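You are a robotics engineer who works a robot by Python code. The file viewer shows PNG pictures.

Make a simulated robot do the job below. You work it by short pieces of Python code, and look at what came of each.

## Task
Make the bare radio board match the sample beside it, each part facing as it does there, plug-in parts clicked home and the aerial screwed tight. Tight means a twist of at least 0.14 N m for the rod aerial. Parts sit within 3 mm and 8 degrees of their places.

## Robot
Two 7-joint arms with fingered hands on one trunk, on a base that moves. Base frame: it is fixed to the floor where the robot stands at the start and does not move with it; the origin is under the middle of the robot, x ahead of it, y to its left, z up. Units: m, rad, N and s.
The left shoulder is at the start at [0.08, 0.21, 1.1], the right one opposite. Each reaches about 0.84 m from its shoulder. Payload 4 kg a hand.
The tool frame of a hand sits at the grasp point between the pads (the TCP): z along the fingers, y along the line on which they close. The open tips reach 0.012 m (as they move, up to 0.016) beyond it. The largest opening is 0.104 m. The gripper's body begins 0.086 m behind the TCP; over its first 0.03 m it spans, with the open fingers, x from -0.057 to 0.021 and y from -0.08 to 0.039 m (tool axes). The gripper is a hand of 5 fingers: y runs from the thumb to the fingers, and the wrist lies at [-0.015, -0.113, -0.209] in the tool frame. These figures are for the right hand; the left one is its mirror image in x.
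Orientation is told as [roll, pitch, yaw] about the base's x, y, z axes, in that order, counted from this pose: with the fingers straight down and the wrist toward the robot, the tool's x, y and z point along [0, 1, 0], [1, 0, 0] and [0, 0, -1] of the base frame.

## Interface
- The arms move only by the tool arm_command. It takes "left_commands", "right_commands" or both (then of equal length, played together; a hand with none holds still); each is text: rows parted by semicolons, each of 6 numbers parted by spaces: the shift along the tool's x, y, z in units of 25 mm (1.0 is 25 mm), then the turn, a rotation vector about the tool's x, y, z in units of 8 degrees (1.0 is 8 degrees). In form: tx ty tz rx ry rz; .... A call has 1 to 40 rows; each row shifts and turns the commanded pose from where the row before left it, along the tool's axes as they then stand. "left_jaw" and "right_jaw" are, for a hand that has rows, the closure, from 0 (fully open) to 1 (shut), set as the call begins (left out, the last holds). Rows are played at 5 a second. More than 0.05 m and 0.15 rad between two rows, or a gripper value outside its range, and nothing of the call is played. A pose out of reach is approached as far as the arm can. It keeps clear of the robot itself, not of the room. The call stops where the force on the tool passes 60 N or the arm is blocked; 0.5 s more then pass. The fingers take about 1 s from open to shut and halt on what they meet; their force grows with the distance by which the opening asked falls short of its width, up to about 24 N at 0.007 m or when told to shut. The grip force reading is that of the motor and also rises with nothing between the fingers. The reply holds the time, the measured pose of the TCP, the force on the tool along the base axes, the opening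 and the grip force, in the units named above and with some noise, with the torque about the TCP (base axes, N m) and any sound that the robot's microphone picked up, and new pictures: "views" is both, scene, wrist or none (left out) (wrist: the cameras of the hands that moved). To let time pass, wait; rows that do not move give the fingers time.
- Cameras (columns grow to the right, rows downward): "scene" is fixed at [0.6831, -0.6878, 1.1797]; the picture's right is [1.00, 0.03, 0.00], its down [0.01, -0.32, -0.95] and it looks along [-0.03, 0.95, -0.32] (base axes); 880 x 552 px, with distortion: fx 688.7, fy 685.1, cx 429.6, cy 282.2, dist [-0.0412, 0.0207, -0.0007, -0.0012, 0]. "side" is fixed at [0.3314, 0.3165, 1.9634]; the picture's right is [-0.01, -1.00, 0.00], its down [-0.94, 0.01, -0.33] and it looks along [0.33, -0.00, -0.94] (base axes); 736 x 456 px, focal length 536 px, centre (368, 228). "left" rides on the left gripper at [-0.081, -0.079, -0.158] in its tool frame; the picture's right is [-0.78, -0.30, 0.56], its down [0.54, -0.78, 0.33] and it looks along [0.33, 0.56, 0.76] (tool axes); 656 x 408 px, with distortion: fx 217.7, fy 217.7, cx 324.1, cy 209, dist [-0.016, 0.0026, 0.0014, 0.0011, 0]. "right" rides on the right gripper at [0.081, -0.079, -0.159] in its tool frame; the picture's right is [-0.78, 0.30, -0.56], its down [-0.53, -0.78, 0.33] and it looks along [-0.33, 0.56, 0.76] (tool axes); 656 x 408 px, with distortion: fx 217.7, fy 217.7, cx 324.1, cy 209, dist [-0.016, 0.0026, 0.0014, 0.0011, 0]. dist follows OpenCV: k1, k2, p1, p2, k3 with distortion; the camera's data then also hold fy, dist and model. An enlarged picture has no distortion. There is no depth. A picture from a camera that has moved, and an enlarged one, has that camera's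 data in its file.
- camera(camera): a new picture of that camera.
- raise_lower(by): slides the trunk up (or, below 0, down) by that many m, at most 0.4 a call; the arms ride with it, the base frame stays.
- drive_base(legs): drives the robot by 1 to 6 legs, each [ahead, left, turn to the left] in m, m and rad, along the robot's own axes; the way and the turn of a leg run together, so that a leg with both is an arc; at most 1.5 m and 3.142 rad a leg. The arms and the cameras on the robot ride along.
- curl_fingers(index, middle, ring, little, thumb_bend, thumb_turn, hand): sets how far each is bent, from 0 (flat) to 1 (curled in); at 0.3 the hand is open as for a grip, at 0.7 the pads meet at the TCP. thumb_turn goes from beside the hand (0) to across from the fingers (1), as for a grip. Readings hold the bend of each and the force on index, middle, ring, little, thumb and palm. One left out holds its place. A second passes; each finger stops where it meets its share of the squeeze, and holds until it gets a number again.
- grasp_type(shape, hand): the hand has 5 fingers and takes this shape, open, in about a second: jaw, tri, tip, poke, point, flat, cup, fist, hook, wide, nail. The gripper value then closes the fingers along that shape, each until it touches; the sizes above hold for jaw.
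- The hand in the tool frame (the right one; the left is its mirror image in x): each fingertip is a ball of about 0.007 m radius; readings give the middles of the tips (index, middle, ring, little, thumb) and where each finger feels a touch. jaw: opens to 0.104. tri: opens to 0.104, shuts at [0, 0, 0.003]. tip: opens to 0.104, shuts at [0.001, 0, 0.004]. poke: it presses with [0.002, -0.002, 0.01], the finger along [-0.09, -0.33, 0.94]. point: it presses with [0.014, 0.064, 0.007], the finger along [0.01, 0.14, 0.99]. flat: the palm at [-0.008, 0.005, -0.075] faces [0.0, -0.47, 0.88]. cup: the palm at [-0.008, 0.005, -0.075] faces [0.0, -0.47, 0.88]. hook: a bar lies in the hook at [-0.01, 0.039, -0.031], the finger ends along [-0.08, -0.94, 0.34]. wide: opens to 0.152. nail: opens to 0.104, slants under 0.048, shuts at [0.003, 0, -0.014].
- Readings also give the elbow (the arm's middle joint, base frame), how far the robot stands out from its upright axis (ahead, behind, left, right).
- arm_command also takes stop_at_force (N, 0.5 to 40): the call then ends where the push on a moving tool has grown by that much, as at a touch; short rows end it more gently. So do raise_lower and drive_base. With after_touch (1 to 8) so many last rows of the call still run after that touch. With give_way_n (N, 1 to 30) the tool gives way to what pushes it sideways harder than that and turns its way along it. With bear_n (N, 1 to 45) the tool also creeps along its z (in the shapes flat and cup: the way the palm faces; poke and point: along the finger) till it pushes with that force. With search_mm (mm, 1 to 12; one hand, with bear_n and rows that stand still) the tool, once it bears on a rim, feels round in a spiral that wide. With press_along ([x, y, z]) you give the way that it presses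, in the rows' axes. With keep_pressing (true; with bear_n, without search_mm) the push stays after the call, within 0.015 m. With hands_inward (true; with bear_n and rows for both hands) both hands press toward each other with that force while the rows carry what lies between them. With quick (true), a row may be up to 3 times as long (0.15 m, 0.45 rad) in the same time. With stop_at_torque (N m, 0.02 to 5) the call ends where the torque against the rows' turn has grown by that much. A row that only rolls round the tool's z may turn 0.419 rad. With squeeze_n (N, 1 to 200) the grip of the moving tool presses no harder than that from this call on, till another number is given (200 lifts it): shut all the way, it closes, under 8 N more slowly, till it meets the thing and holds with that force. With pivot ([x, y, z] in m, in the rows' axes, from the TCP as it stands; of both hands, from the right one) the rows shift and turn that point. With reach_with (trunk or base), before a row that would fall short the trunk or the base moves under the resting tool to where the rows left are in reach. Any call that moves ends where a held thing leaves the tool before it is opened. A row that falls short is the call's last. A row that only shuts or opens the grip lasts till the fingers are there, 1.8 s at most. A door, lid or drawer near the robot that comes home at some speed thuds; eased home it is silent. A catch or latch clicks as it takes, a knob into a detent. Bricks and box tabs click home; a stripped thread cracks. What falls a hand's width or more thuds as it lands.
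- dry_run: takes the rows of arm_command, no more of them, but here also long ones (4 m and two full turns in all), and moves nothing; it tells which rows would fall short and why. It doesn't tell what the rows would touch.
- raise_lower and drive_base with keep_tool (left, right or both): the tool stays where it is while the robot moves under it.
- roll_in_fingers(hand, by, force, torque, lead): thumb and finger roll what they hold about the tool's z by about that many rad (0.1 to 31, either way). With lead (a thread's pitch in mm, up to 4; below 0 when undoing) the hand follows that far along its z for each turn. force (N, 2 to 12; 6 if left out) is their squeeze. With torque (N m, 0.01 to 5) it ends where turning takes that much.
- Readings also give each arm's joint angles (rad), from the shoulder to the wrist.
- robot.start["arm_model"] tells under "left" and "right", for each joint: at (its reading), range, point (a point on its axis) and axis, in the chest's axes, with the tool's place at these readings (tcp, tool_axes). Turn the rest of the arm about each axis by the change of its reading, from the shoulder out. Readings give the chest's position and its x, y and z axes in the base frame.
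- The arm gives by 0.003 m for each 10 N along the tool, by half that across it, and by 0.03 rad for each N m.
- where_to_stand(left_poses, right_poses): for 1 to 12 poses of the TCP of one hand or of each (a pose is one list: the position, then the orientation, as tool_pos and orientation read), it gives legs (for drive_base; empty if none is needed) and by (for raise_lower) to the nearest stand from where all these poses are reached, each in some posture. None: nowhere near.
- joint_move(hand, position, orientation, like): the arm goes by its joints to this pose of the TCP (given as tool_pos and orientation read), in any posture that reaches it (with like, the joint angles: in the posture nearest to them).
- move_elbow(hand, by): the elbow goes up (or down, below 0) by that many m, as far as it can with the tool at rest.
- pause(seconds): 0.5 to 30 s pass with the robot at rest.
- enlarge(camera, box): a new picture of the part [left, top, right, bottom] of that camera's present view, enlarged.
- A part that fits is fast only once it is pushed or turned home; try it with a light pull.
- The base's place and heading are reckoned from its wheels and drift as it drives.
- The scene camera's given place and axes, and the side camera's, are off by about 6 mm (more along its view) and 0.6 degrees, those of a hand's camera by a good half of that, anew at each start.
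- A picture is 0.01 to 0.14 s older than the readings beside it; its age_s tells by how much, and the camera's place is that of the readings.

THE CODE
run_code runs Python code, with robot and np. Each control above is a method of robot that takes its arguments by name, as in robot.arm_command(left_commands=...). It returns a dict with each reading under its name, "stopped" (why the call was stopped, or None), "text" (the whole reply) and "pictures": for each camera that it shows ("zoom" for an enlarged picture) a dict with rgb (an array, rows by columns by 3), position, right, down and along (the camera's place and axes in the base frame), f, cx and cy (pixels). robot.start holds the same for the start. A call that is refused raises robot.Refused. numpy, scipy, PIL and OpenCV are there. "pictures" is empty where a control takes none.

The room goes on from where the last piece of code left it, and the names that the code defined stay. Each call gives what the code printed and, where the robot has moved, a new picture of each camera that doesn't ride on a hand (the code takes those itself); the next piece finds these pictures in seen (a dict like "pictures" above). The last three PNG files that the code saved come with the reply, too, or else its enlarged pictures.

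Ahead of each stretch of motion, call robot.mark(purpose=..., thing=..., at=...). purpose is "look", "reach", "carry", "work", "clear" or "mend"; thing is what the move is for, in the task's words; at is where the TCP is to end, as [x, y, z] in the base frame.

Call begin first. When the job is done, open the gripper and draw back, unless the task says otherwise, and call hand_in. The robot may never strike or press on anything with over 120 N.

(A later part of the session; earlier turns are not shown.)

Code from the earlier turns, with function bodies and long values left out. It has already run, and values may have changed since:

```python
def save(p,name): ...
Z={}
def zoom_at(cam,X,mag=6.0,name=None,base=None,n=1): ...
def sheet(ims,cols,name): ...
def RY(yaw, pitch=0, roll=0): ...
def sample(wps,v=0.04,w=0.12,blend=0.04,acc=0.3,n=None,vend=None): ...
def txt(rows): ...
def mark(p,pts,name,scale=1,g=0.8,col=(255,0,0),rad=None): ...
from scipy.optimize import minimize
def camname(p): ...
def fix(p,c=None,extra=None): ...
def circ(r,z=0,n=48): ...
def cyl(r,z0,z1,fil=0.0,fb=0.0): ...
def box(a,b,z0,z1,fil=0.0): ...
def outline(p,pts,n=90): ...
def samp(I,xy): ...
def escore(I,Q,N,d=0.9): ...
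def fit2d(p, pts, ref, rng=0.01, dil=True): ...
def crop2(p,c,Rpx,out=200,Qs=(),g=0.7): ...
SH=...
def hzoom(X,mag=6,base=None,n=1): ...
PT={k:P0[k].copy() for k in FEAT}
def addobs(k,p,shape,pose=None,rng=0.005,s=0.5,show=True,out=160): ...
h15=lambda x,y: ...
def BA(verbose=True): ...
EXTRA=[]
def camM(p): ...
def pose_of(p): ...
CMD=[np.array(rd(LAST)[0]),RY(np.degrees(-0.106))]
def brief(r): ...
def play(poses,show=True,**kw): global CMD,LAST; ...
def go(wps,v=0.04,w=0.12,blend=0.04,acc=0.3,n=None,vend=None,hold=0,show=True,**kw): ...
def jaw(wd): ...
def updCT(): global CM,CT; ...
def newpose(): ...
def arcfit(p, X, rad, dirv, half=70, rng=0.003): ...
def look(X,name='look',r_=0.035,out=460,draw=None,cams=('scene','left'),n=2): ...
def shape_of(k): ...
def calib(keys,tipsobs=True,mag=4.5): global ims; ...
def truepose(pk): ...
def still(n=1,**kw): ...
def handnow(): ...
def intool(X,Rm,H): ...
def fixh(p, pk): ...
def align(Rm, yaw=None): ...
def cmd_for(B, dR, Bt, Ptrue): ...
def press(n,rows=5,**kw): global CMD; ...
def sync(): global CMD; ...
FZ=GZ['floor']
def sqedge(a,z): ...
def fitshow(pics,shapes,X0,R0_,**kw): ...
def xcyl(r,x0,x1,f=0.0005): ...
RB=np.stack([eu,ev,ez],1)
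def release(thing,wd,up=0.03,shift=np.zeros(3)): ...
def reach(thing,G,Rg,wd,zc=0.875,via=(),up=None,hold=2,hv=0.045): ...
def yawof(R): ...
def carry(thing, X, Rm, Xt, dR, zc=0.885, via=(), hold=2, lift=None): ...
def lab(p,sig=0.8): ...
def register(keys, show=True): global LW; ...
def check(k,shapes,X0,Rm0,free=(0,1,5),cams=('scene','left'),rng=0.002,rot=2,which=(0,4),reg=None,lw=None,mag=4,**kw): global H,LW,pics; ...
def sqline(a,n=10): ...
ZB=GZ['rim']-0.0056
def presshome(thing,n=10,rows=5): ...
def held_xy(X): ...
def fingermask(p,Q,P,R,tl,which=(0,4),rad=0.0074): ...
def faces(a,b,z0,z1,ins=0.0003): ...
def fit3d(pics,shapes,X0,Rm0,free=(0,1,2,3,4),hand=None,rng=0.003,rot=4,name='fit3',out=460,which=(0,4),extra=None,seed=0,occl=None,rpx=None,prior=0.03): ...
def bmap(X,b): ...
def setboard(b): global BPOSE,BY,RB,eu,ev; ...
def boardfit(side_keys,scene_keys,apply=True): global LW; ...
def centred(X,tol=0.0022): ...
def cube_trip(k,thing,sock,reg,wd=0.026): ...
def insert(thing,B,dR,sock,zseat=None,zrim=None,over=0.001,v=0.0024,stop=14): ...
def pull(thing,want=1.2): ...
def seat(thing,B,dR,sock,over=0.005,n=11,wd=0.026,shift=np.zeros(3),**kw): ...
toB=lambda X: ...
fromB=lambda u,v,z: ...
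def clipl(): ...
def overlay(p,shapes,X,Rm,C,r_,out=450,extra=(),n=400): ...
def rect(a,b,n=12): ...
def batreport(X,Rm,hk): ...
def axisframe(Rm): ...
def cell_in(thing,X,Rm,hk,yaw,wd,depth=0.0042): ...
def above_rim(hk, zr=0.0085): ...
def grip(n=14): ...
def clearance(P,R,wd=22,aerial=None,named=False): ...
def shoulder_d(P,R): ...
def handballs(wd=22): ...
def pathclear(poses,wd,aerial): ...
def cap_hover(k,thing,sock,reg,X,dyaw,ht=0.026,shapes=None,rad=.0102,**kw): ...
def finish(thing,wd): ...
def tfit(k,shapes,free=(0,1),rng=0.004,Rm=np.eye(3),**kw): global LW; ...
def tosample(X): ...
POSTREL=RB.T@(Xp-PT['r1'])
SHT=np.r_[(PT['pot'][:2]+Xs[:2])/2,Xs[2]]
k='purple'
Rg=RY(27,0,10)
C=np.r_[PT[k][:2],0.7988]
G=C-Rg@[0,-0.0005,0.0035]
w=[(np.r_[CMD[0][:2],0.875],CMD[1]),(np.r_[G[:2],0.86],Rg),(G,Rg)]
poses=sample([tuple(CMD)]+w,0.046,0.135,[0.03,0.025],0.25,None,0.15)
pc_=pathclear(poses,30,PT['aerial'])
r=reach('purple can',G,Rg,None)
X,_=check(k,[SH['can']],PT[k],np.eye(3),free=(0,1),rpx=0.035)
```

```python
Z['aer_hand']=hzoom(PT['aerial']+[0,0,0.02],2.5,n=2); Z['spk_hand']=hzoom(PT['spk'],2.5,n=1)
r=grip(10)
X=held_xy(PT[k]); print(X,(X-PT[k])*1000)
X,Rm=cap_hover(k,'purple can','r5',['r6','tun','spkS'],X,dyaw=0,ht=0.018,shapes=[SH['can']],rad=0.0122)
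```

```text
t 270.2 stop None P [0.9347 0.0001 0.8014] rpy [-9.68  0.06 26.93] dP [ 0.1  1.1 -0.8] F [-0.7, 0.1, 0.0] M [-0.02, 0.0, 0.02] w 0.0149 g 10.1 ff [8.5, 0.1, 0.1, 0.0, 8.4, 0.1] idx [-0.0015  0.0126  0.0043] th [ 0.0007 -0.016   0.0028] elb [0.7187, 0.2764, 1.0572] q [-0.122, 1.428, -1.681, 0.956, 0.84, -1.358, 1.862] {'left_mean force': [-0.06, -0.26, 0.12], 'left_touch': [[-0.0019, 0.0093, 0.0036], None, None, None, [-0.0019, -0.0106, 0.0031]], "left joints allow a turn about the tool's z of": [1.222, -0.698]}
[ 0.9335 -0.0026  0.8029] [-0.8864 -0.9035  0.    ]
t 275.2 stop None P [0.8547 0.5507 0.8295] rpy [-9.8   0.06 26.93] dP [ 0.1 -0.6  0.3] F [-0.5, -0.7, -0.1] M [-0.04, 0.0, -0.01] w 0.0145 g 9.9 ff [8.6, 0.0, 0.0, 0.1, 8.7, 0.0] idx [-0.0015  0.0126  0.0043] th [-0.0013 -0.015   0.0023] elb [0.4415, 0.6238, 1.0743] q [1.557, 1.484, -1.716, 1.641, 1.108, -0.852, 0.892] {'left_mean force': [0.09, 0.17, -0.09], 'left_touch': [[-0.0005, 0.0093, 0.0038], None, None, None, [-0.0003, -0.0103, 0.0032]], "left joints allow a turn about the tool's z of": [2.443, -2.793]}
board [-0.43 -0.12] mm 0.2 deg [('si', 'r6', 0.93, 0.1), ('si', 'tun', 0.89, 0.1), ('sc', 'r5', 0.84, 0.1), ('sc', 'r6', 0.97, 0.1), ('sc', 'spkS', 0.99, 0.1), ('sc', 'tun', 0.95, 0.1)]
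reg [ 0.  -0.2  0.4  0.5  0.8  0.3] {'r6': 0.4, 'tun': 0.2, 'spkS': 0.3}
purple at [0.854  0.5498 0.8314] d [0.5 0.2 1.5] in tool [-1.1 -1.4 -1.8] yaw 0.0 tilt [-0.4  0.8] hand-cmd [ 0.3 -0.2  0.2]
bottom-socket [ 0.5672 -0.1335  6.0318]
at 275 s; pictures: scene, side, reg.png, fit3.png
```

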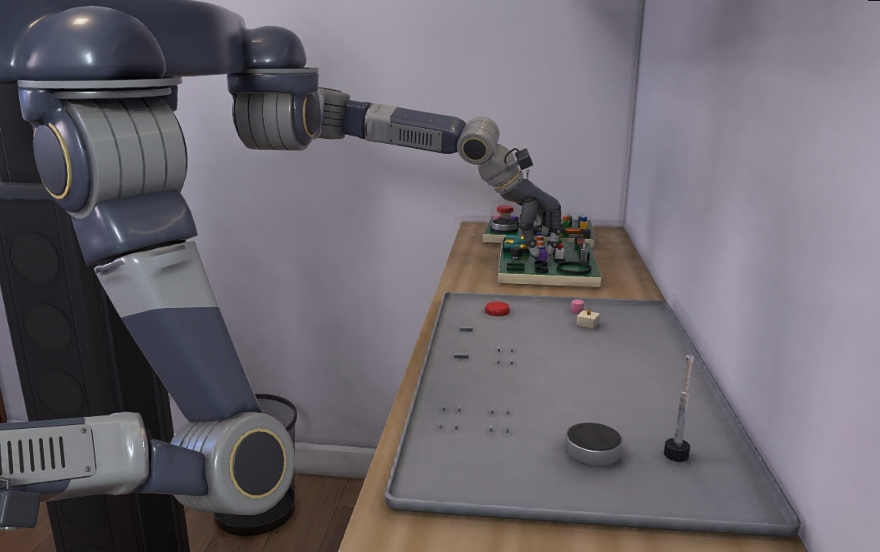

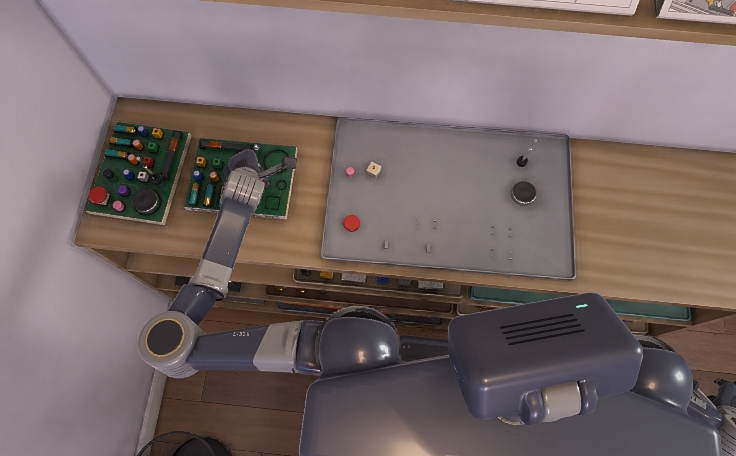

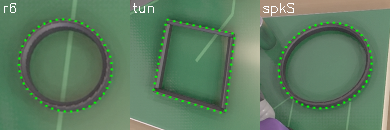

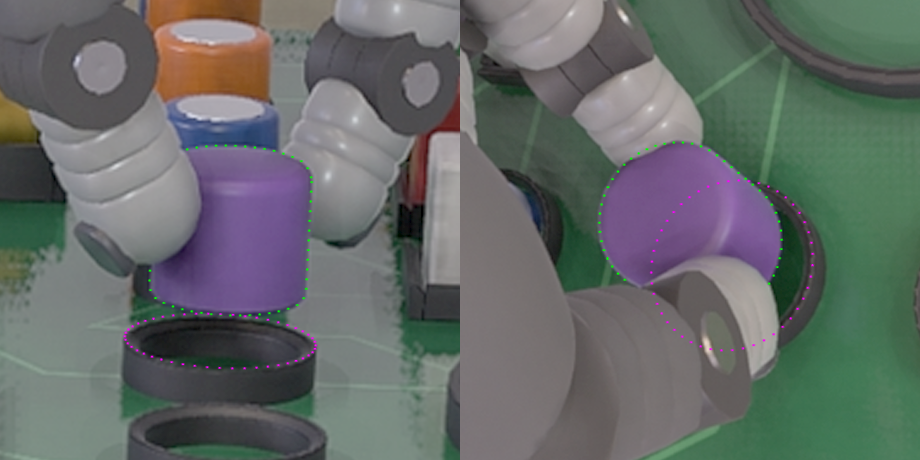

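```python
r=insert('purple can',X-0.018*Rm[:,2],align(Rm),PT['r5'],over=0.004)
print(r.get('heard'))
if 'snap' in str(r.get('heard')): finish('purple can',0.027)
X,Rm=check(k,[SH['can']],np.r_[PT['r5'][:2],ZB+0.0185],np.eye(3),free=(0,1,2),rng=0.002,reg=['r6','tun','spkS'],rpx=0.03); print((X[2]-ZB)*1000)
```

```text
t 277.2 stop None P [0.8537 0.5512 0.8182] rpy [-9.11 -0.23 26.87] dP [-0.5 -0.   4.6] F [-3.3, -0.3, 8.0] M [-0.05, 0.06, -0.01] w 0.0144 g 10.1 ff [8.5, 0.0, 0.0, 0.1, 11.5, 0.0] idx [-0.0015  0.0126  0.0043] th [ 0.0001 -0.0154  0.003 ] elb [0.4441, 0.62, 1.0662] q [1.552, 1.456, -1.737, 1.635, 1.056, -0.84, 0.909] {'left_mean force': [-1.81, -0.5, 7.09], 'left_touch': [[-0.0016, 0.0084, 0.0043], None, None, None, [-0.0013, -0.0116, 0.0034]], "left joints allow a turn about the tool's z of": [2.443, -2.793], 'heard': 'snap'}
snap
t 278.1 stop None P [0.8547 0.5506 0.8204] rpy [-9.11  0.   26.99] dP [ 1.2 -0.5  0.3] F [-0.7, -0.6, -3.2] M [-0.01, -0.01, -0.03] w 0.0141 g 9.7 ff [8.1, 0.1, 0.1, 0.1, 8.5, 0.1] idx [-0.0015  0.0126  0.0043] th [ 0.0001 -0.0154  0.003 ] elb [0.4412, 0.6252, 1.0663] q [1.553, 1.461, -1.731, 1.642, 1.061, -0.85, 0.909] {'left_mean force': [0.29, -0.61, -2.83], 'left_touch': [[-0.0009, 0.0091, 0.0042], None, None, None, [-0.0006, -0.0097, 0.003]], "left joints allow a turn about the tool's z of": [2.443, -2.793]}
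t 278.7 stop None P [0.8553 0.5516 0.8189] rpy [-9.11 -0.29 26.87] dP [1.8 0.5 1.8] F [-0.8, -0.9, 2.0] M [-0.02, -0.03, 0.01] w 0.0141 g 9.9 ff [8.7, 0.0, 0.1, 0.0, 9.3, 0.0] idx [-0.0015  0.0126  0.0043] th [ 0.0001 -0.0154  0.003 ] elb [0.4443, 0.6239, 1.0685] q [1.555, 1.456, -1.731, 1.641, 1.056, -0.846, 0.909] {'left_touch': [[-0.0011, 0.0096, 0.0039], None, None, None, [-0.001, -0.0099, 0.0031]], "left joints allow a turn about the tool's z of": [2.443, -2.793]}
t 280.2 stop None P [0.8538 0.5516 0.8185] rpy [-9.11 -0.17 26.87] dP [0.3 0.5 1.4] F [-0.1, -0.2, -0.2] M [0.01, 0.02, 0.01] w 0.0264 g 0.0 ff [0.1, 0.0, 0.0, 0.0, 0.0, 0.1] idx [0.0007 0.0198 0.0043] th [-0.0004 -0.0209  0.0022] elb [0.4443, 0.6239, 1.0685] q [1.553, 1.456, -1.733, 1.641, 1.054, -0.846, 0.909] {'left_mean force': [0.25, -0.13, 0.97], "left joints allow a turn about the tool's z of": [2.443, -2.793]}
reg [-0.1 -0.1  0.2  0.7  1.   0.3] {'r6': 0.5, 'tun': 0.1, 'spkS': 0.0}
purple at [0.8536 0.5497 0.8201] d [ 0.   0.  -0.2] in tool [-1.6 -1.  -2.7] yaw 0.0 tilt [0. 0.] hand-cmd [0.5 0.1 0.1]
18.316397719747137
at 280 s; pictures: scene, side, reg.png, fit3.png
```

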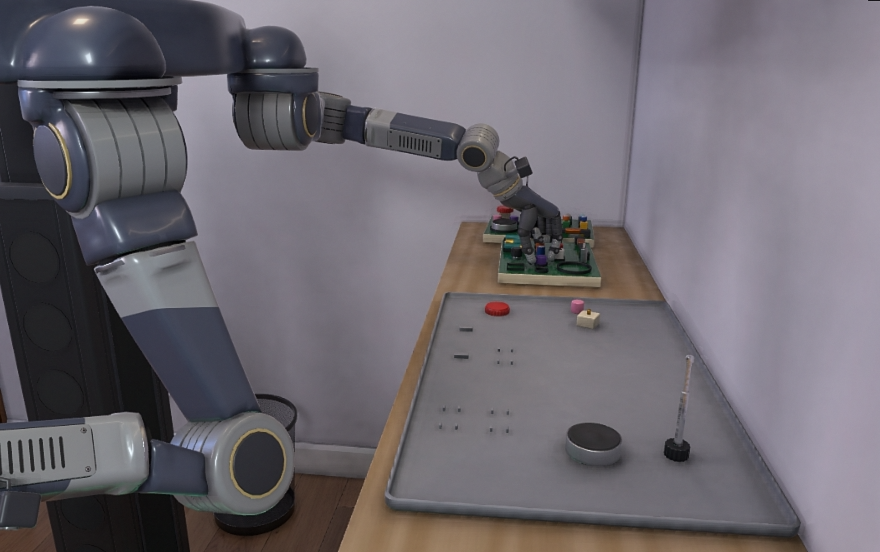

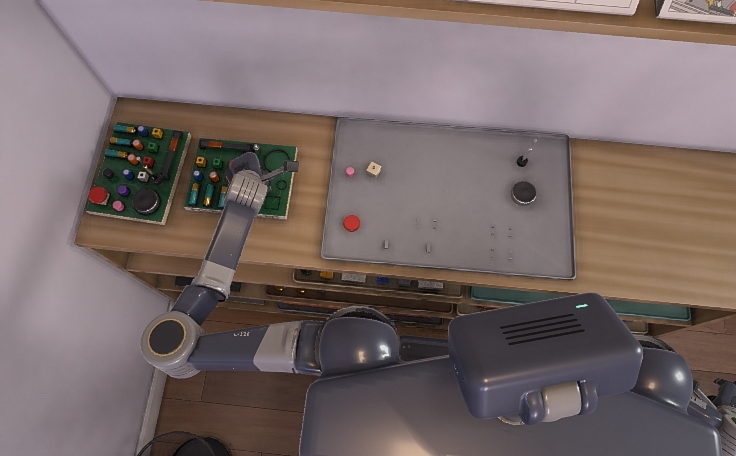

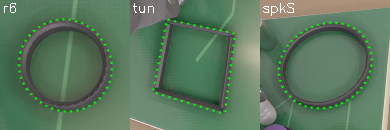

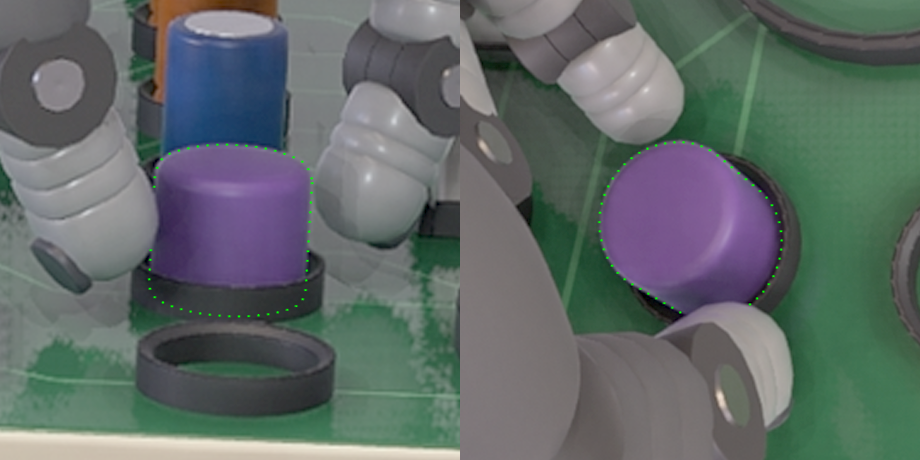

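```python
k='pink'
X,_=tfit(k,[SH['can']],rpx=0.04,name='f_pink'); assert np.linalg.norm(X-PT[k])<0.002; PT[k]=X.copy()
Rg=RY(35,0,6); C=np.r_[PT[k][:2],0.7992]; G=C-Rg@[0,-0.0005,0.0035]
r=reach('pink can',G,Rg,None,zc=0.868)
X,_=check(k,[SH['can']],PT[k],np.eye(3),free=(0,1),rpx=0.035)
```

```text
pink [0.8874 0.3494 0.8031] d [ 0.  -0.2  0. ]
t 283.0 stop None P [0.8874 0.3494 0.803 ] rpy [-6.02 -0.11 34.78] dP [-0.2 -0.6  0.3] F [-0.5, -0.3, -0.5] M [0.01, 0.02, 0.02] w 0.0264 g 0.0 ff [0.0, 0.0, 0.1, 0.0, 0.0, 0.0] idx [0.0007 0.0198 0.0043] th [-0.0004 -0.0209  0.0022] elb [0.6106, 0.5617, 1.0635] q [0.956, 1.424, -1.785, 1.735, 0.719, -1.311, 1.712] {'left_mean force': [-0.21, 0.41, -0.35], "left joints allow a turn about the tool's z of": [0.873, -1.92]}
pink at [0.8862 0.3499 0.8031] d [-1.2  0.5  0. ] in tool [ 0.3 -0.7 -0.5] yaw 0.0 tilt [0. 0.] hand-cmd [-0.6  0.  -0.1]
at 283 s; pictures: scene, side, f_pink.png, fit3.png
```

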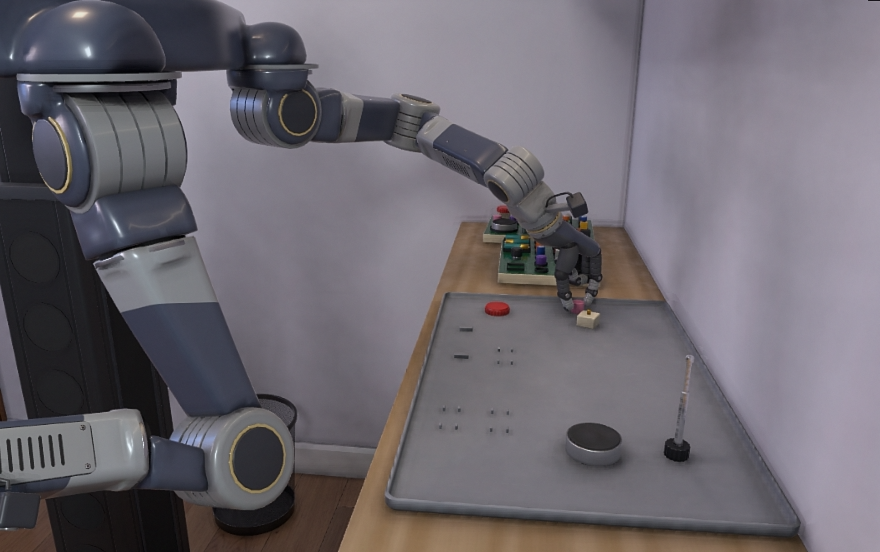

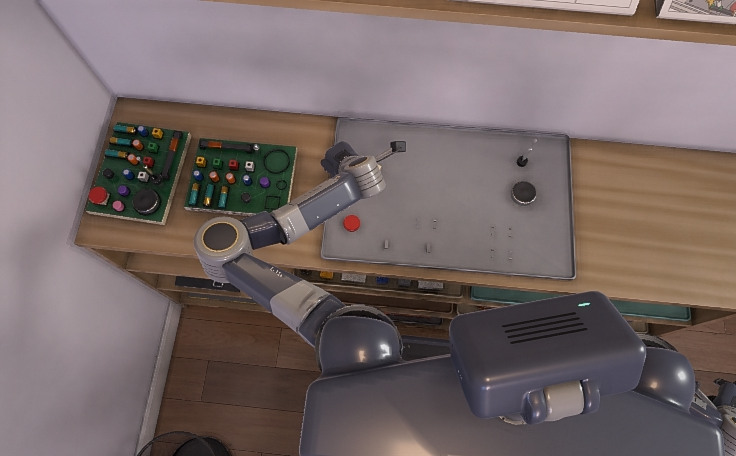

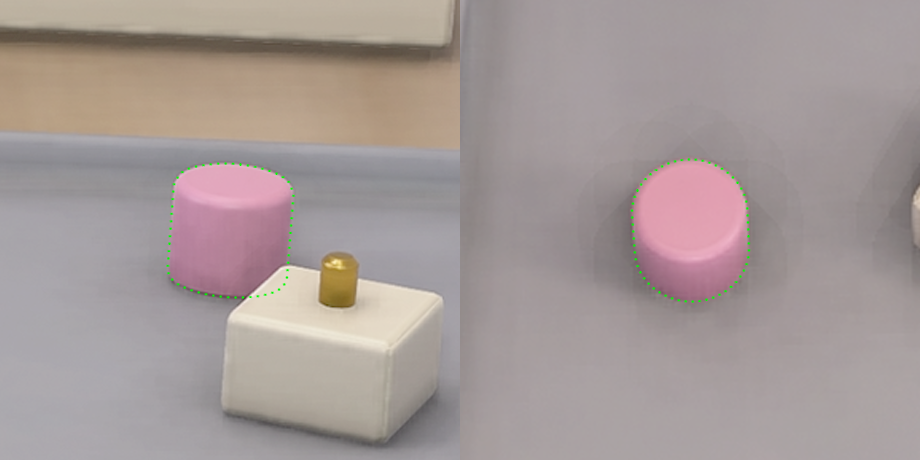

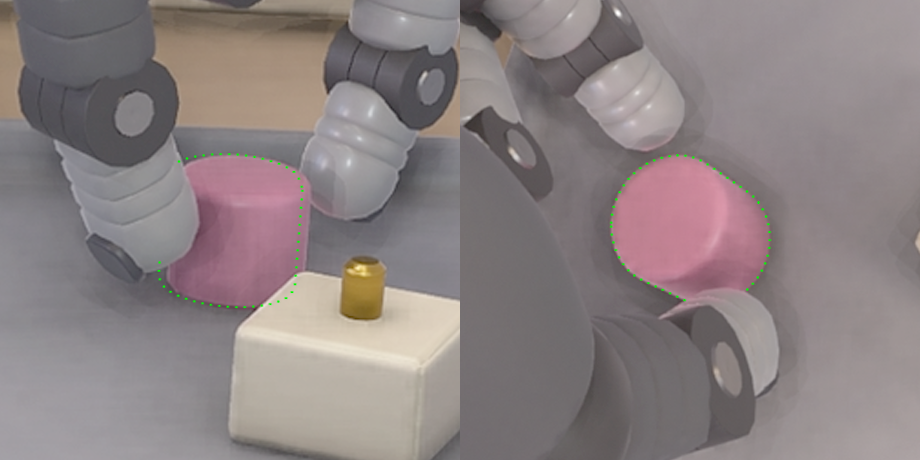

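```python
Z['tun_hand']=hzoom(PT['tuner'],3,n=2)
r=grip(10)
X=held_xy(PT[k]); print(X,(X-PT[k])*1000)
X,Rm=cap_hover(k,'pink can','r6',['tun','spkS'],X,dyaw=0,ht=0.018,shapes=[SH['can']],rad=0.0122,zc=0.86)
```

```text
t 284.7 stop None P [0.8873 0.3494 0.8029] rpy [-6.02 -0.11 34.78] dP [-0.3 -0.6  0.2] F [0.1, -0.6, 0.0] M [-0.01, -0.01, -0.01] w 0.0145 g 10.1 ff [8.8, 0.0, 0.0, 0.1, 8.6, 0.0] idx [-0.0003  0.0138  0.0043] th [-0.0002 -0.0154  0.0027] elb [0.608, 0.5626, 1.0615] q [0.956, 1.424, -1.785, 1.735, 0.719, -1.311, 1.712] {'left_mean force': [-0.1, 0.23, 0.25], 'left_touch': [[-0.0009, 0.0092, 0.0044], None, None, None, [-0.0002, -0.0097, 0.0033]], "left joints allow a turn about the tool's z of": [0.873, -1.92]}
[0.8873 0.3491 0.8031] [-0.1031 -0.3757  0.    ]
t 287.3 stop None P [0.8502 0.5126 0.8314] rpy [-6.02 -0.11 34.78] dP [0.2 0.7 2. ] F [0.5, -0.9, -0.4] M [0.01, -0.01, 0.01] w 0.0144 g 10.2 ff [9.1, 0.1, 0.0, 0.1, 9.0, 0.0] idx [-0.0001  0.0126  0.0041] th [-0.0002 -0.0154  0.0027] elb [0.4755, 0.6192, 1.0843] q [1.45, 1.511, -1.747, 1.77, 0.89, -1.049, 1.285] {'left_mean force': [-0.19, -0.06, -0.08], 'left_touch': [[-0.0001, 0.0091, 0.0043], None, None, None, [0.0011, -0.0101, 0.003]], "left joints allow a turn about the tool's z of": [3.316, -2.443]}
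board [-0.45 -0.15] mm 0.2 deg [('sc', 'spkS', 0.98, 0.1), ('sc', 'tun', 0.93, 0.1)]
reg [-0.1 -0.3  0.2  0.8 -0.2 -0.1] {'tun': 0.4, 'spkS': 0.3}
pink at [0.8487 0.5123 0.8299] d [-0.9  1.4  0.1] in tool [ 0.9 -1.1 -0.4] yaw 0.0 tilt [-0.6  1. ] hand-cmd [0.2 0.4 0.2]
bottom-socket [-0.7295  1.1392  4.6067]
at 287 s; pictures: scene, side, reg.png, fit3.png
```

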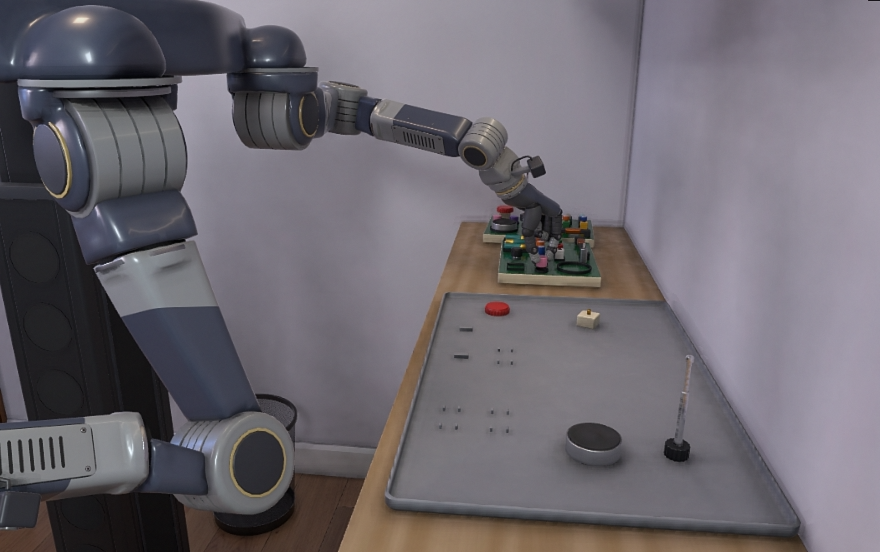

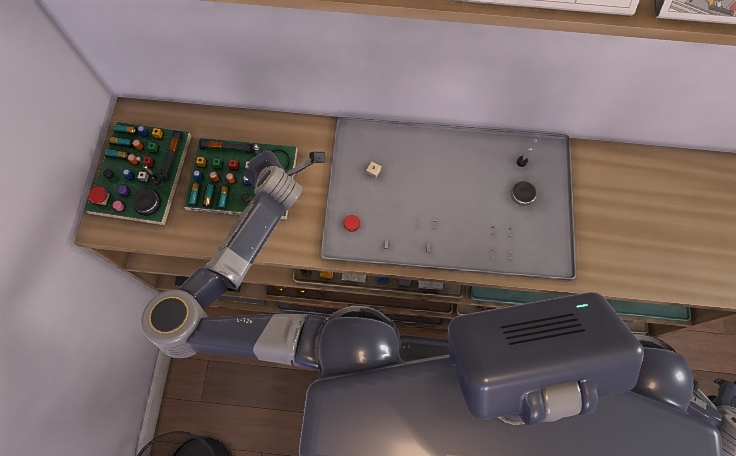

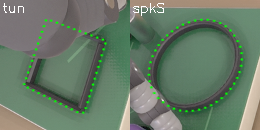

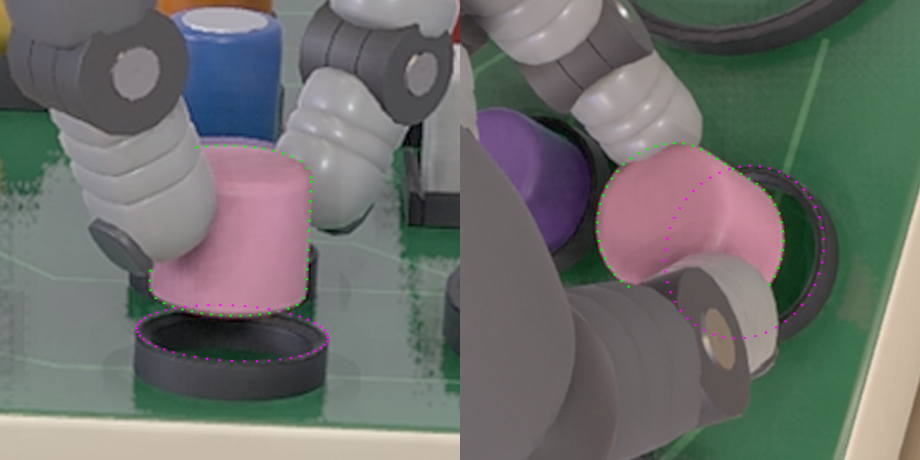

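```python
r=insert('pink can',X-0.018*Rm[:,2],align(Rm),PT['r6'],over=0.004)
print(r.get('heard'))
if 'snap' in str(r.get('heard')): finish('pink can',0.027)
X,Rm=check(k,[SH['can']],np.r_[PT['r6'][:2],ZB+0.0185],np.eye(3),free=(0,1,2),rng=0.002,reg=['tun','spkS'],rpx=0.03); print((X[2]-ZB)*1000)
```

```text
t 289.3 stop None P [0.8499 0.5092 0.8193] rpy [-4.98 -0.46 34.66] dP [-1.  -1.2  4.1] F [-1.3, 0.5, 7.6] M [0.02, 0.01, 0.07] w 0.0137 g 10.1 ff [9.4, 0.0, 0.0, 0.0, 10.1, 0.0] idx [-0.0001  0.0126  0.0041] th [-0.0007 -0.0146  0.0029] elb [0.4814, 0.6205, 1.0762] q [1.431, 1.487, -1.77, 1.759, 0.843, -1.056, 1.304] {'left_mean force': [-1.66, -0.08, 8.0], 'left_touch': [[0.0001, 0.009, 0.0036], None, None, None, [0.0002, -0.0104, 0.0022]], "left joints allow a turn about the tool's z of": [0.698, -2.269], 'heard': 'snap'}
snap
t 290.2 stop None P [0.8513 0.5111 0.8198] rpy [-4.87 -0.17 34.61] dP [ 0.8  0.6 -2.1] F [-0.5, -0.9, -1.9] M [0.01, -0.02, 0.01] w 0.0134 g 9.8 ff [8.4, 0.0, 0.1, 0.0, 8.6, 0.0] idx [-0.0001  0.0126  0.0041] th [-0.0007 -0.0146  0.0029] elb [0.4821, 0.6228, 1.0825] q [1.429, 1.504, -1.775, 1.763, 0.859, -1.052, 1.309] {'left_mean force': [0.05, -0.11, -1.36], 'left_touch': [[0.0005, 0.0092, 0.0037], None, None, None, [-0.0002, -0.01, 0.0032]], "left joints allow a turn about the tool's z of": [3.316, -2.269]}
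t 290.7 stop None P [0.8513 0.5111 0.8193] rpy [-5.04 -0.34 34.61] dP [0.8 0.6 0.4] F [0.1, -0.5, 2.3] M [-0.02, -0.02, 0.03] w 0.0134 g 10.0 ff [9.0, 0.0, 0.1, 0.0, 8.8, 0.0] idx [-0.0001  0.0126  0.0041] th [-0.0007 -0.0146  0.0029] elb [0.4807, 0.6191, 1.0812] q [1.431, 1.499, -1.777, 1.763, 0.852, -1.051, 1.311] {'left_touch': [[-0.0008, 0.0092, 0.0046], None, None, None, [0.0002, -0.011, 0.0032]], "left joints allow a turn about the tool's z of": [3.316, -2.269]}
t 292.2 stop None P [0.8502 0.5108 0.818 ] rpy [-4.93 -0.23 34.61] dP [-0.3  0.3 -0.9] F [0.1, -0.2, 0.5] M [0.02, 0.01, -0.02] w 0.0265 g 0.1 ff [0.0, 0.1, 0.0, 0.0, 0.1, 0.0] idx [-0.0008  0.0215  0.0047] th [ 0.     -0.0229  0.0023] elb [0.4807, 0.6191, 1.0812] q [1.429, 1.499, -1.778, 1.761, 0.852, -1.051, 1.311] {'left_mean force': [-0.27, -0.2, 0.88], "left joints allow a turn about the tool's z of": [3.316, -2.269]}
reg [-0.  -0.1  0.3  0.3  0.2 -0.4] {'tun': 0.7, 'spkS': 1.0}
pink at [0.8498 0.5112 0.82  ] d [ 0.1  0.3 -0.3] in tool [ 0.9 -0.4 -1.1] yaw 0.0 tilt [0. 0.] hand-cmd [0.1 0.1 0.2]
18.244152763440823
at 292 s; pictures: scene, side, reg.png, fit3.png
```

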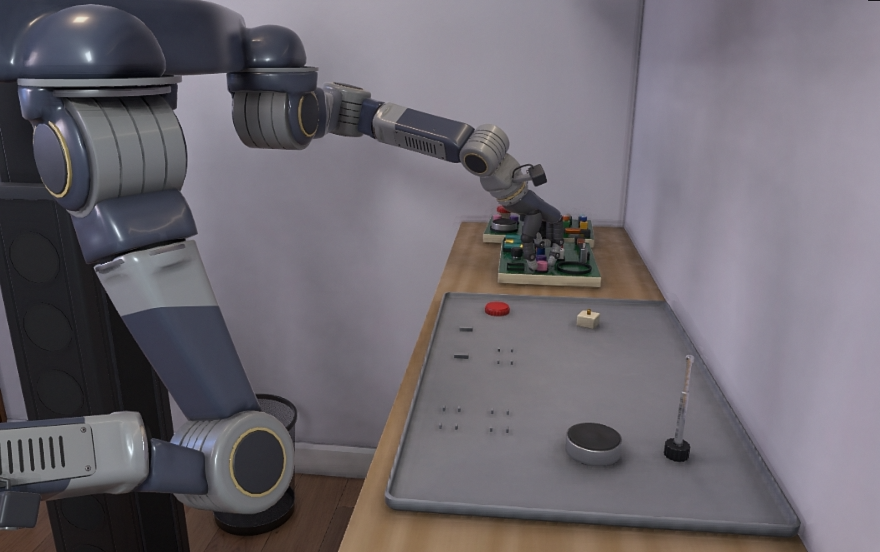

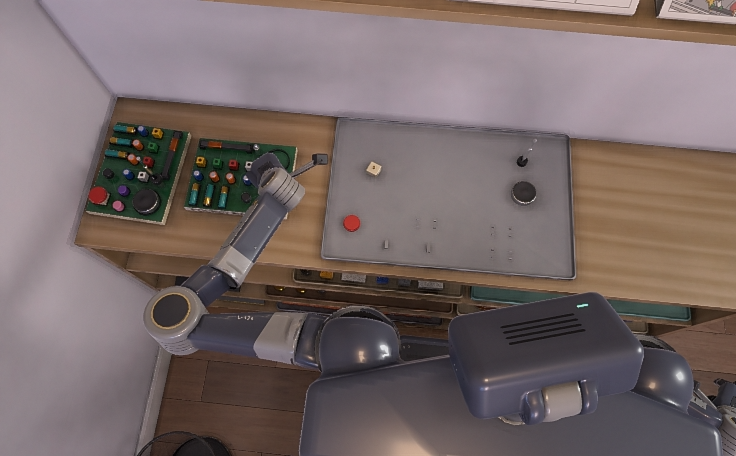

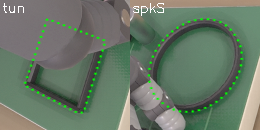

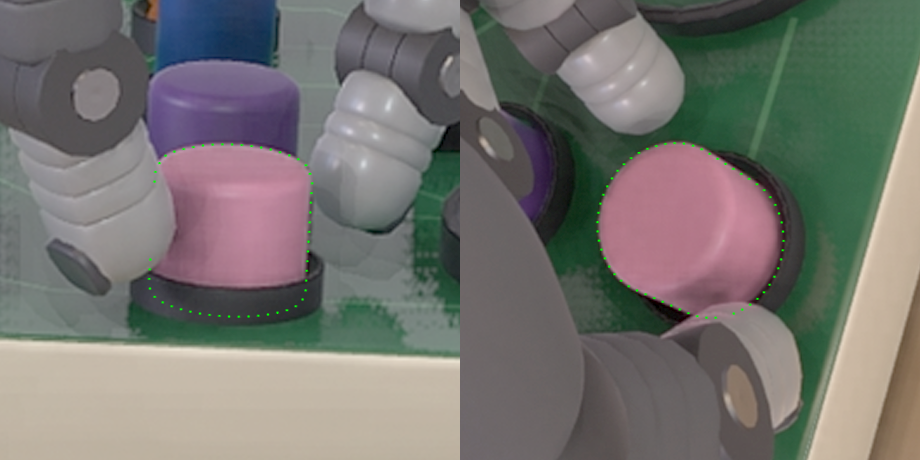

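```python
k='spk'
X,_=tfit(k,[SH['spk']],free=(0,1,2),rng=0.002,rpx=0.05,name='f_spk')
print((X[2]-FZ)*1000)
def obstacles():
    # upright cylinders on the board: x,y,r,top
    post=PT['r1']+RB@POSTREL
    O={'post':(*post[:2],0.007,post[2]),'stud':(*post[:2],0.003,post[2]+0.010),'pot':(*PT['pot'][:2],0.011,ZB+0.023),'r5':(*PT['r5'][:2],0.010,ZB+0.0185),'r6':(*PT['r6'][:2],0.010,ZB+0.0185)}
    for q in ('r1','r2','r3','r4'): O[q]=(*PT[q][:2],0.0088,ZB+0.026)
    for q in ('sq1','sq2','sq3','sq4'): O[q]=(*PT[q][:2],0.0125,ZB+0.0225)
    O.update(EXTRA); return O
EXTRA={}
def boardclear(P,R,wd,skip=()):
    B_=handballs(wd); C=B_[:,:3]@R.T+P; o={}
    for q,(x,y,r_,t) in obstacles().items():
        if q in skip: continue
        dr=np.maximum(np.hypot(C[:,0]-x,C[:,1]-y)-r_,0); dz=np.maximum(C[:,2]-t,0); o[q]=round(float((np.hypot(dr,dz)-B_[:,3]).min()*1000),1)
    return dict(sorted(o.items(),key=lambda a:a[1])[:3])
for yaw in (-10,-5,0,5,10,15,25,35):
    Rg=RY(yaw); G=np.r_[X[:2],0.7988+0.0035]; G2=np.r_[PT['spkS'][:2],ZB+0.0175]
    print(yaw,np.round(clearance(G,Rg,66,PT['aerial']),1),shoulder_d(G,Rg),boardclear(G2,Rg,64))
save(Z['spk_hand'],'spk_hand.png'); save(Z['aer_hand'],'aer_hand.png')
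```

```text
spk [ 0.8309 -0.0618  0.8031] d [ 0.  -0.   0.1]
18.692653393922008
-10 [117.9  27.4] 0.469 {'r5': 7.4, 'r6': 12.7, 'stud': 14.3}
-5 [117.   25.3] 0.474 {'r5': 9.6, 'r6': 10.2, 'stud': 14.1}
0 [116.6  24.1] 0.481 {'r6': 8.2, 'r5': 12.2, 'stud': 12.8}
5 [116.5  23.7] 0.488 {'r6': 6.8, 'stud': 11.1, 'r5': 15.1}
10 [116.8  24.2] 0.496 {'r6': 6.1, 'stud': 10.1, 'post': 18.1}
15 [117.5  25.5] 0.504 {'r6': 6.0, 'stud': 9.7, 'post': 18.0}
25 [120.   30.4] 0.522 {'r6': 8.0, 'stud': 10.9, 'post': 17.0}
35 [123.8  37.2] 0.541 {'post': 10.3, 'stud': 10.4, 'r6': 12.5}
at 292 s; pictures: f_spk.png, spk_hand.png, aer_hand.png
```

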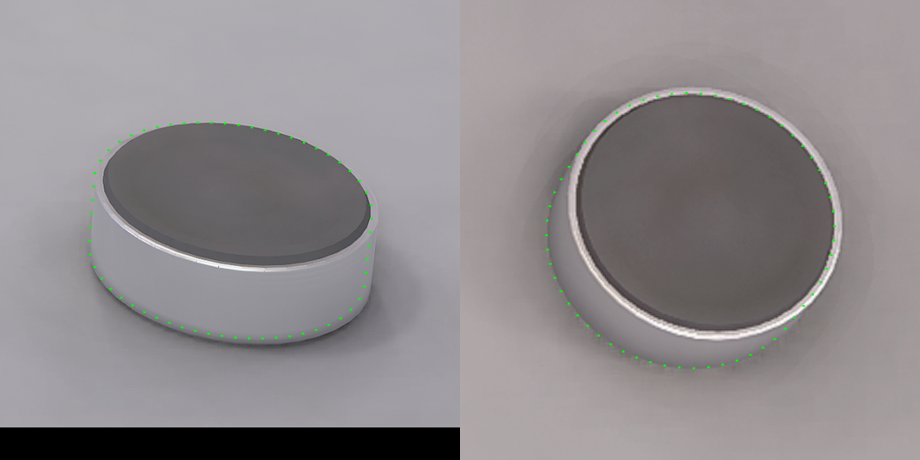

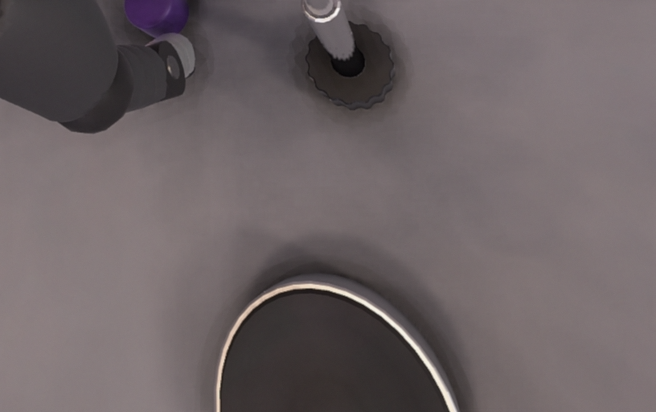

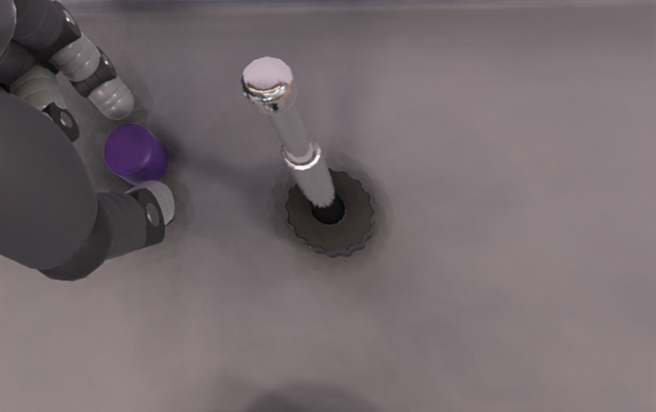

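```python
pl=[fix(zoom_at(c,PT[k],6,n=4,base=fix(robot.start['pictures'][c]))) for c in ('scene','side')]
def spkshapes(R_,Hh,rd_,hd):
    return [np.vstack([circ(R_,-Hh+0.0005),circ(R_,-0.0012),circ(R_-0.0006,-0.0002)]), np.vstack([circ(rd_,0),circ(rd_-0.001,hd)])]
LW=1.0
Is=[lab(p,1.0) for p in pl]
def f(x):
    X=np.r_[PT[k][:2]+x[:2]*1e-3,FZ+x[2]*1e-3]; sh=spkshapes(x[3]*1e-3,x[2]*1e-3,x[4]*1e-3,x[5]*1e-3); s=0
    for p,I in zip(pl,Is):
        for S in sh:
            Q,N=outline(p,S+X,n=150); s+=escore(I,Q,N,1.2)
    return -s
best=None
rs=np.random.RandomState(0)
for i in range(14):
    x0=np.array([0,0,19,28.3,26,0.7])+rs.randn(6)*[.5,.5,.8,.4,.4,.4]
    o=minimize(f,x0,method='Nelder-Mead',options=dict(initial_simplex=np.vstack([x0,x0+np.eye(6)*0.5]),maxfev=500,xatol=0.02))
    if best is None or o.fun<best.fun: best=o
x=best.x; print(x,best.fun)
Xk=np.r_[PT[k][:2]+x[:2]*1e-3,FZ+x[2]*1e-3]; SPK=spkshapes(x[3]*1e-3,x[2]*1e-3,x[4]*1e-3,x[5]*1e-3)
def ov(p,sh,X,r_,out=600,Rm=np.eye(3),n=70,dz=0.008):
    o=overlay(p,sh,X,Rm,X-[0,0,dz],r_,out,n=n); return o[0] if isinstance(o,tuple) else o
sheet([ov(p,SPK,Xk,0.038) for p in pl],2,'f_spk')
```

```text
[ 0.5802 -0.9993 18.1744 27.2705 26.9663  1.801 ] -16.92822265625
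at 292 s; pictures: f_spk.png
```

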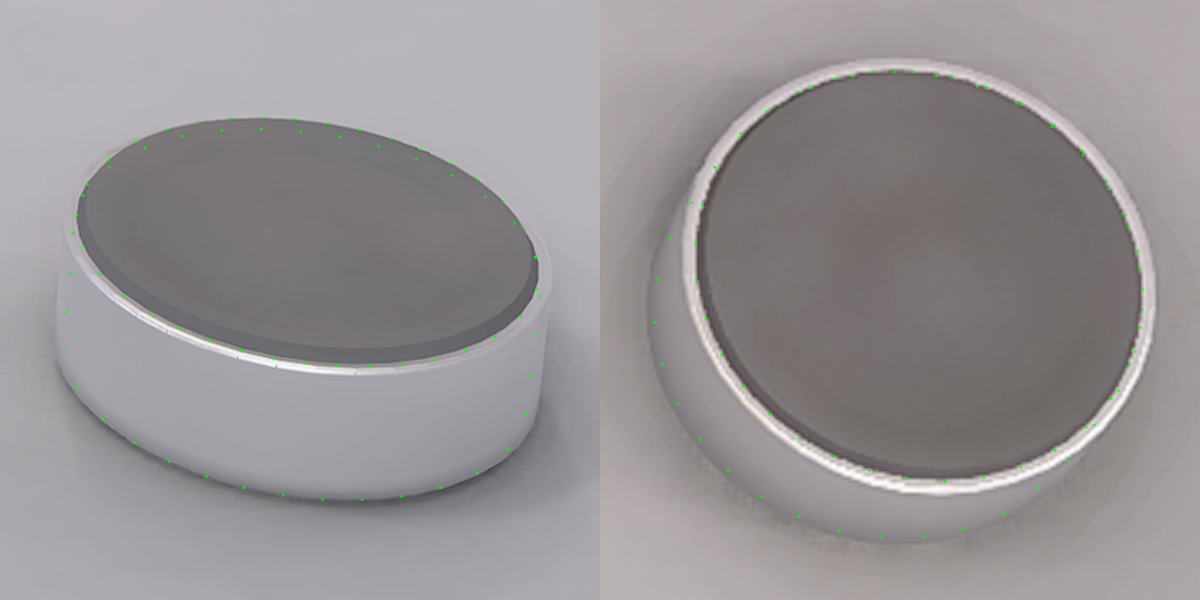

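```python
SPK=[np.vstack([circ(0.027,-0.0018),circ(0.026,0)]), np.vstack([circ(0.0287,-0.0028),circ(0.028,-0.0018),circ(0.0287,-0.019),circ(0.028,-0.020),circ(0.026,0)])]
PT[k]=np.r_[Xk[:2],FZ+0.020]
LW=1.0; X,_=fit3d(pl,SPK,PT[k],np.eye(3),free=(0,1,2),rng=0.001,rpx=0.038,name='f_spk',out=600); print(X,(X-PT[k])*1000); PT[k]=X.copy()
print(SH['ringS'].max(0),SH['ringS'].min(0))
Rg=RY(27); G=np.r_[PT[k][:2],0.7983+0.0035]+Rg@[0,0.0005,0]
w=[(np.r_[CMD[0][:2],0.868],CMD[1]),(np.r_[G[:2],0.853],Rg),(G,Rg)]
poses=sample([tuple(CMD)]+w,0.046,0.135,[0.03,0.025],0.25,None,0.15); print(pathclear(poses,68,PT['aerial']))
for wd in (27,40,50,66): print(wd,boardclear(*CMD,wd,skip=('r6',)))
```

```text
[ 0.8314 -0.0627  0.8044] [-0.0212  0.0213 -0.0697]
[0.0319 0.0319 0.    ] [-0.0319 -0.0319 -0.0056]
(array([119.1,  30.1]), array([16, 16]))
27 {'r5': 14.0, 'r4': 28.8, 'pot': 31.7}
40 {'r5': 13.8, 'r4': 28.8, 'pot': 31.7}
50 {'r5': 14.5, 'r4': 28.8, 'pot': 31.7}
66 {'r5': 17.2, 'r4': 28.8, 'sq4': 31.0}
at 292 s; pictures: f_spk.png
```

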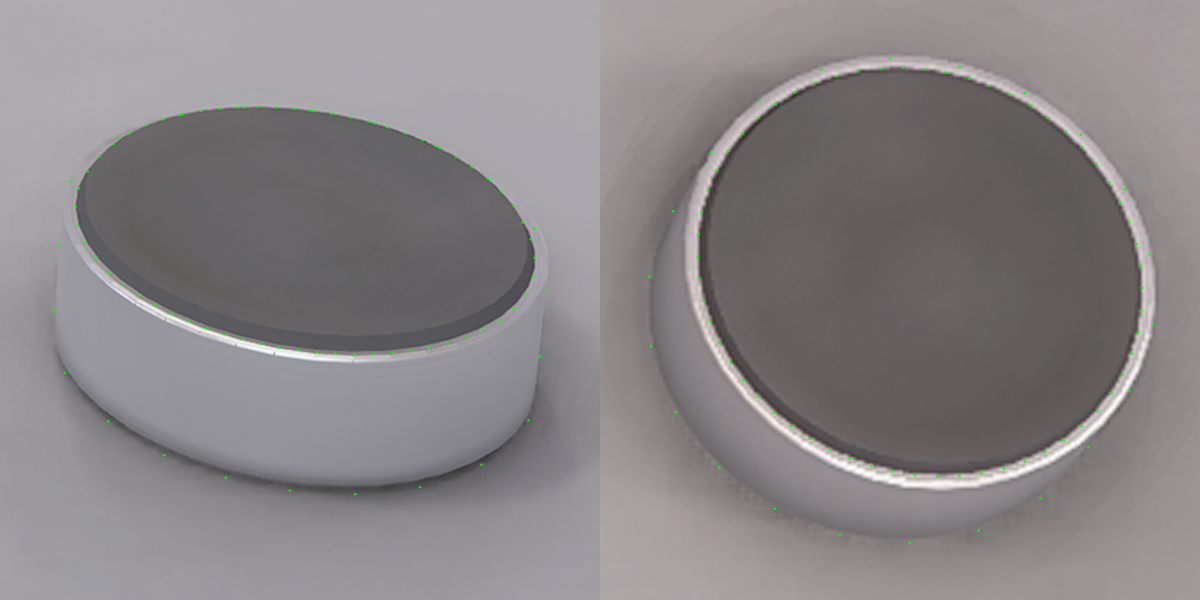

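```python
G=np.r_[PT[k][:2],0.7990+0.0035]+Rg@[0,0.0005,0]
r=reach('speaker',G,Rg,0.066,zc=0.87)
X,_=check(k,SPK,PT[k],np.eye(3),free=(0,1),rpx=0.055,mag=2.5)
```

```text
t 297.1 stop None P [ 0.8318 -0.0624  0.8026] rpy [ 0.17 -0.06 26.99] dP [-0.1  0.1  0.1] F [-0.1, -0.4, 0.4] M [-0.01, 0.0, 0.03] w 0.0677 g 0.2 ff [0.0, 0.0, 0.0, 0.1, 0.0, 0.1] idx [-0.0002  0.04    0.0045] th [-0.0002 -0.0411  0.0033] elb [0.6946, 0.1952, 1.0629] q [-0.407, 1.431, -1.667, 0.888, 0.911, -1.625, 1.918] {'left_mean force': [0.15, -0.06, 0.05], "left joints allow a turn about the tool's z of": [2.793, -0.524]}
spk at [ 0.8318 -0.0628  0.8044] d [ 0.3 -0.1  0. ] in tool [ 0.5  0.1 -1.2] yaw 0.0 tilt [0. 0.] hand-cmd [ 0.  -0.8  0.7]
at 297 s; pictures: scene, side, fit3.png
```

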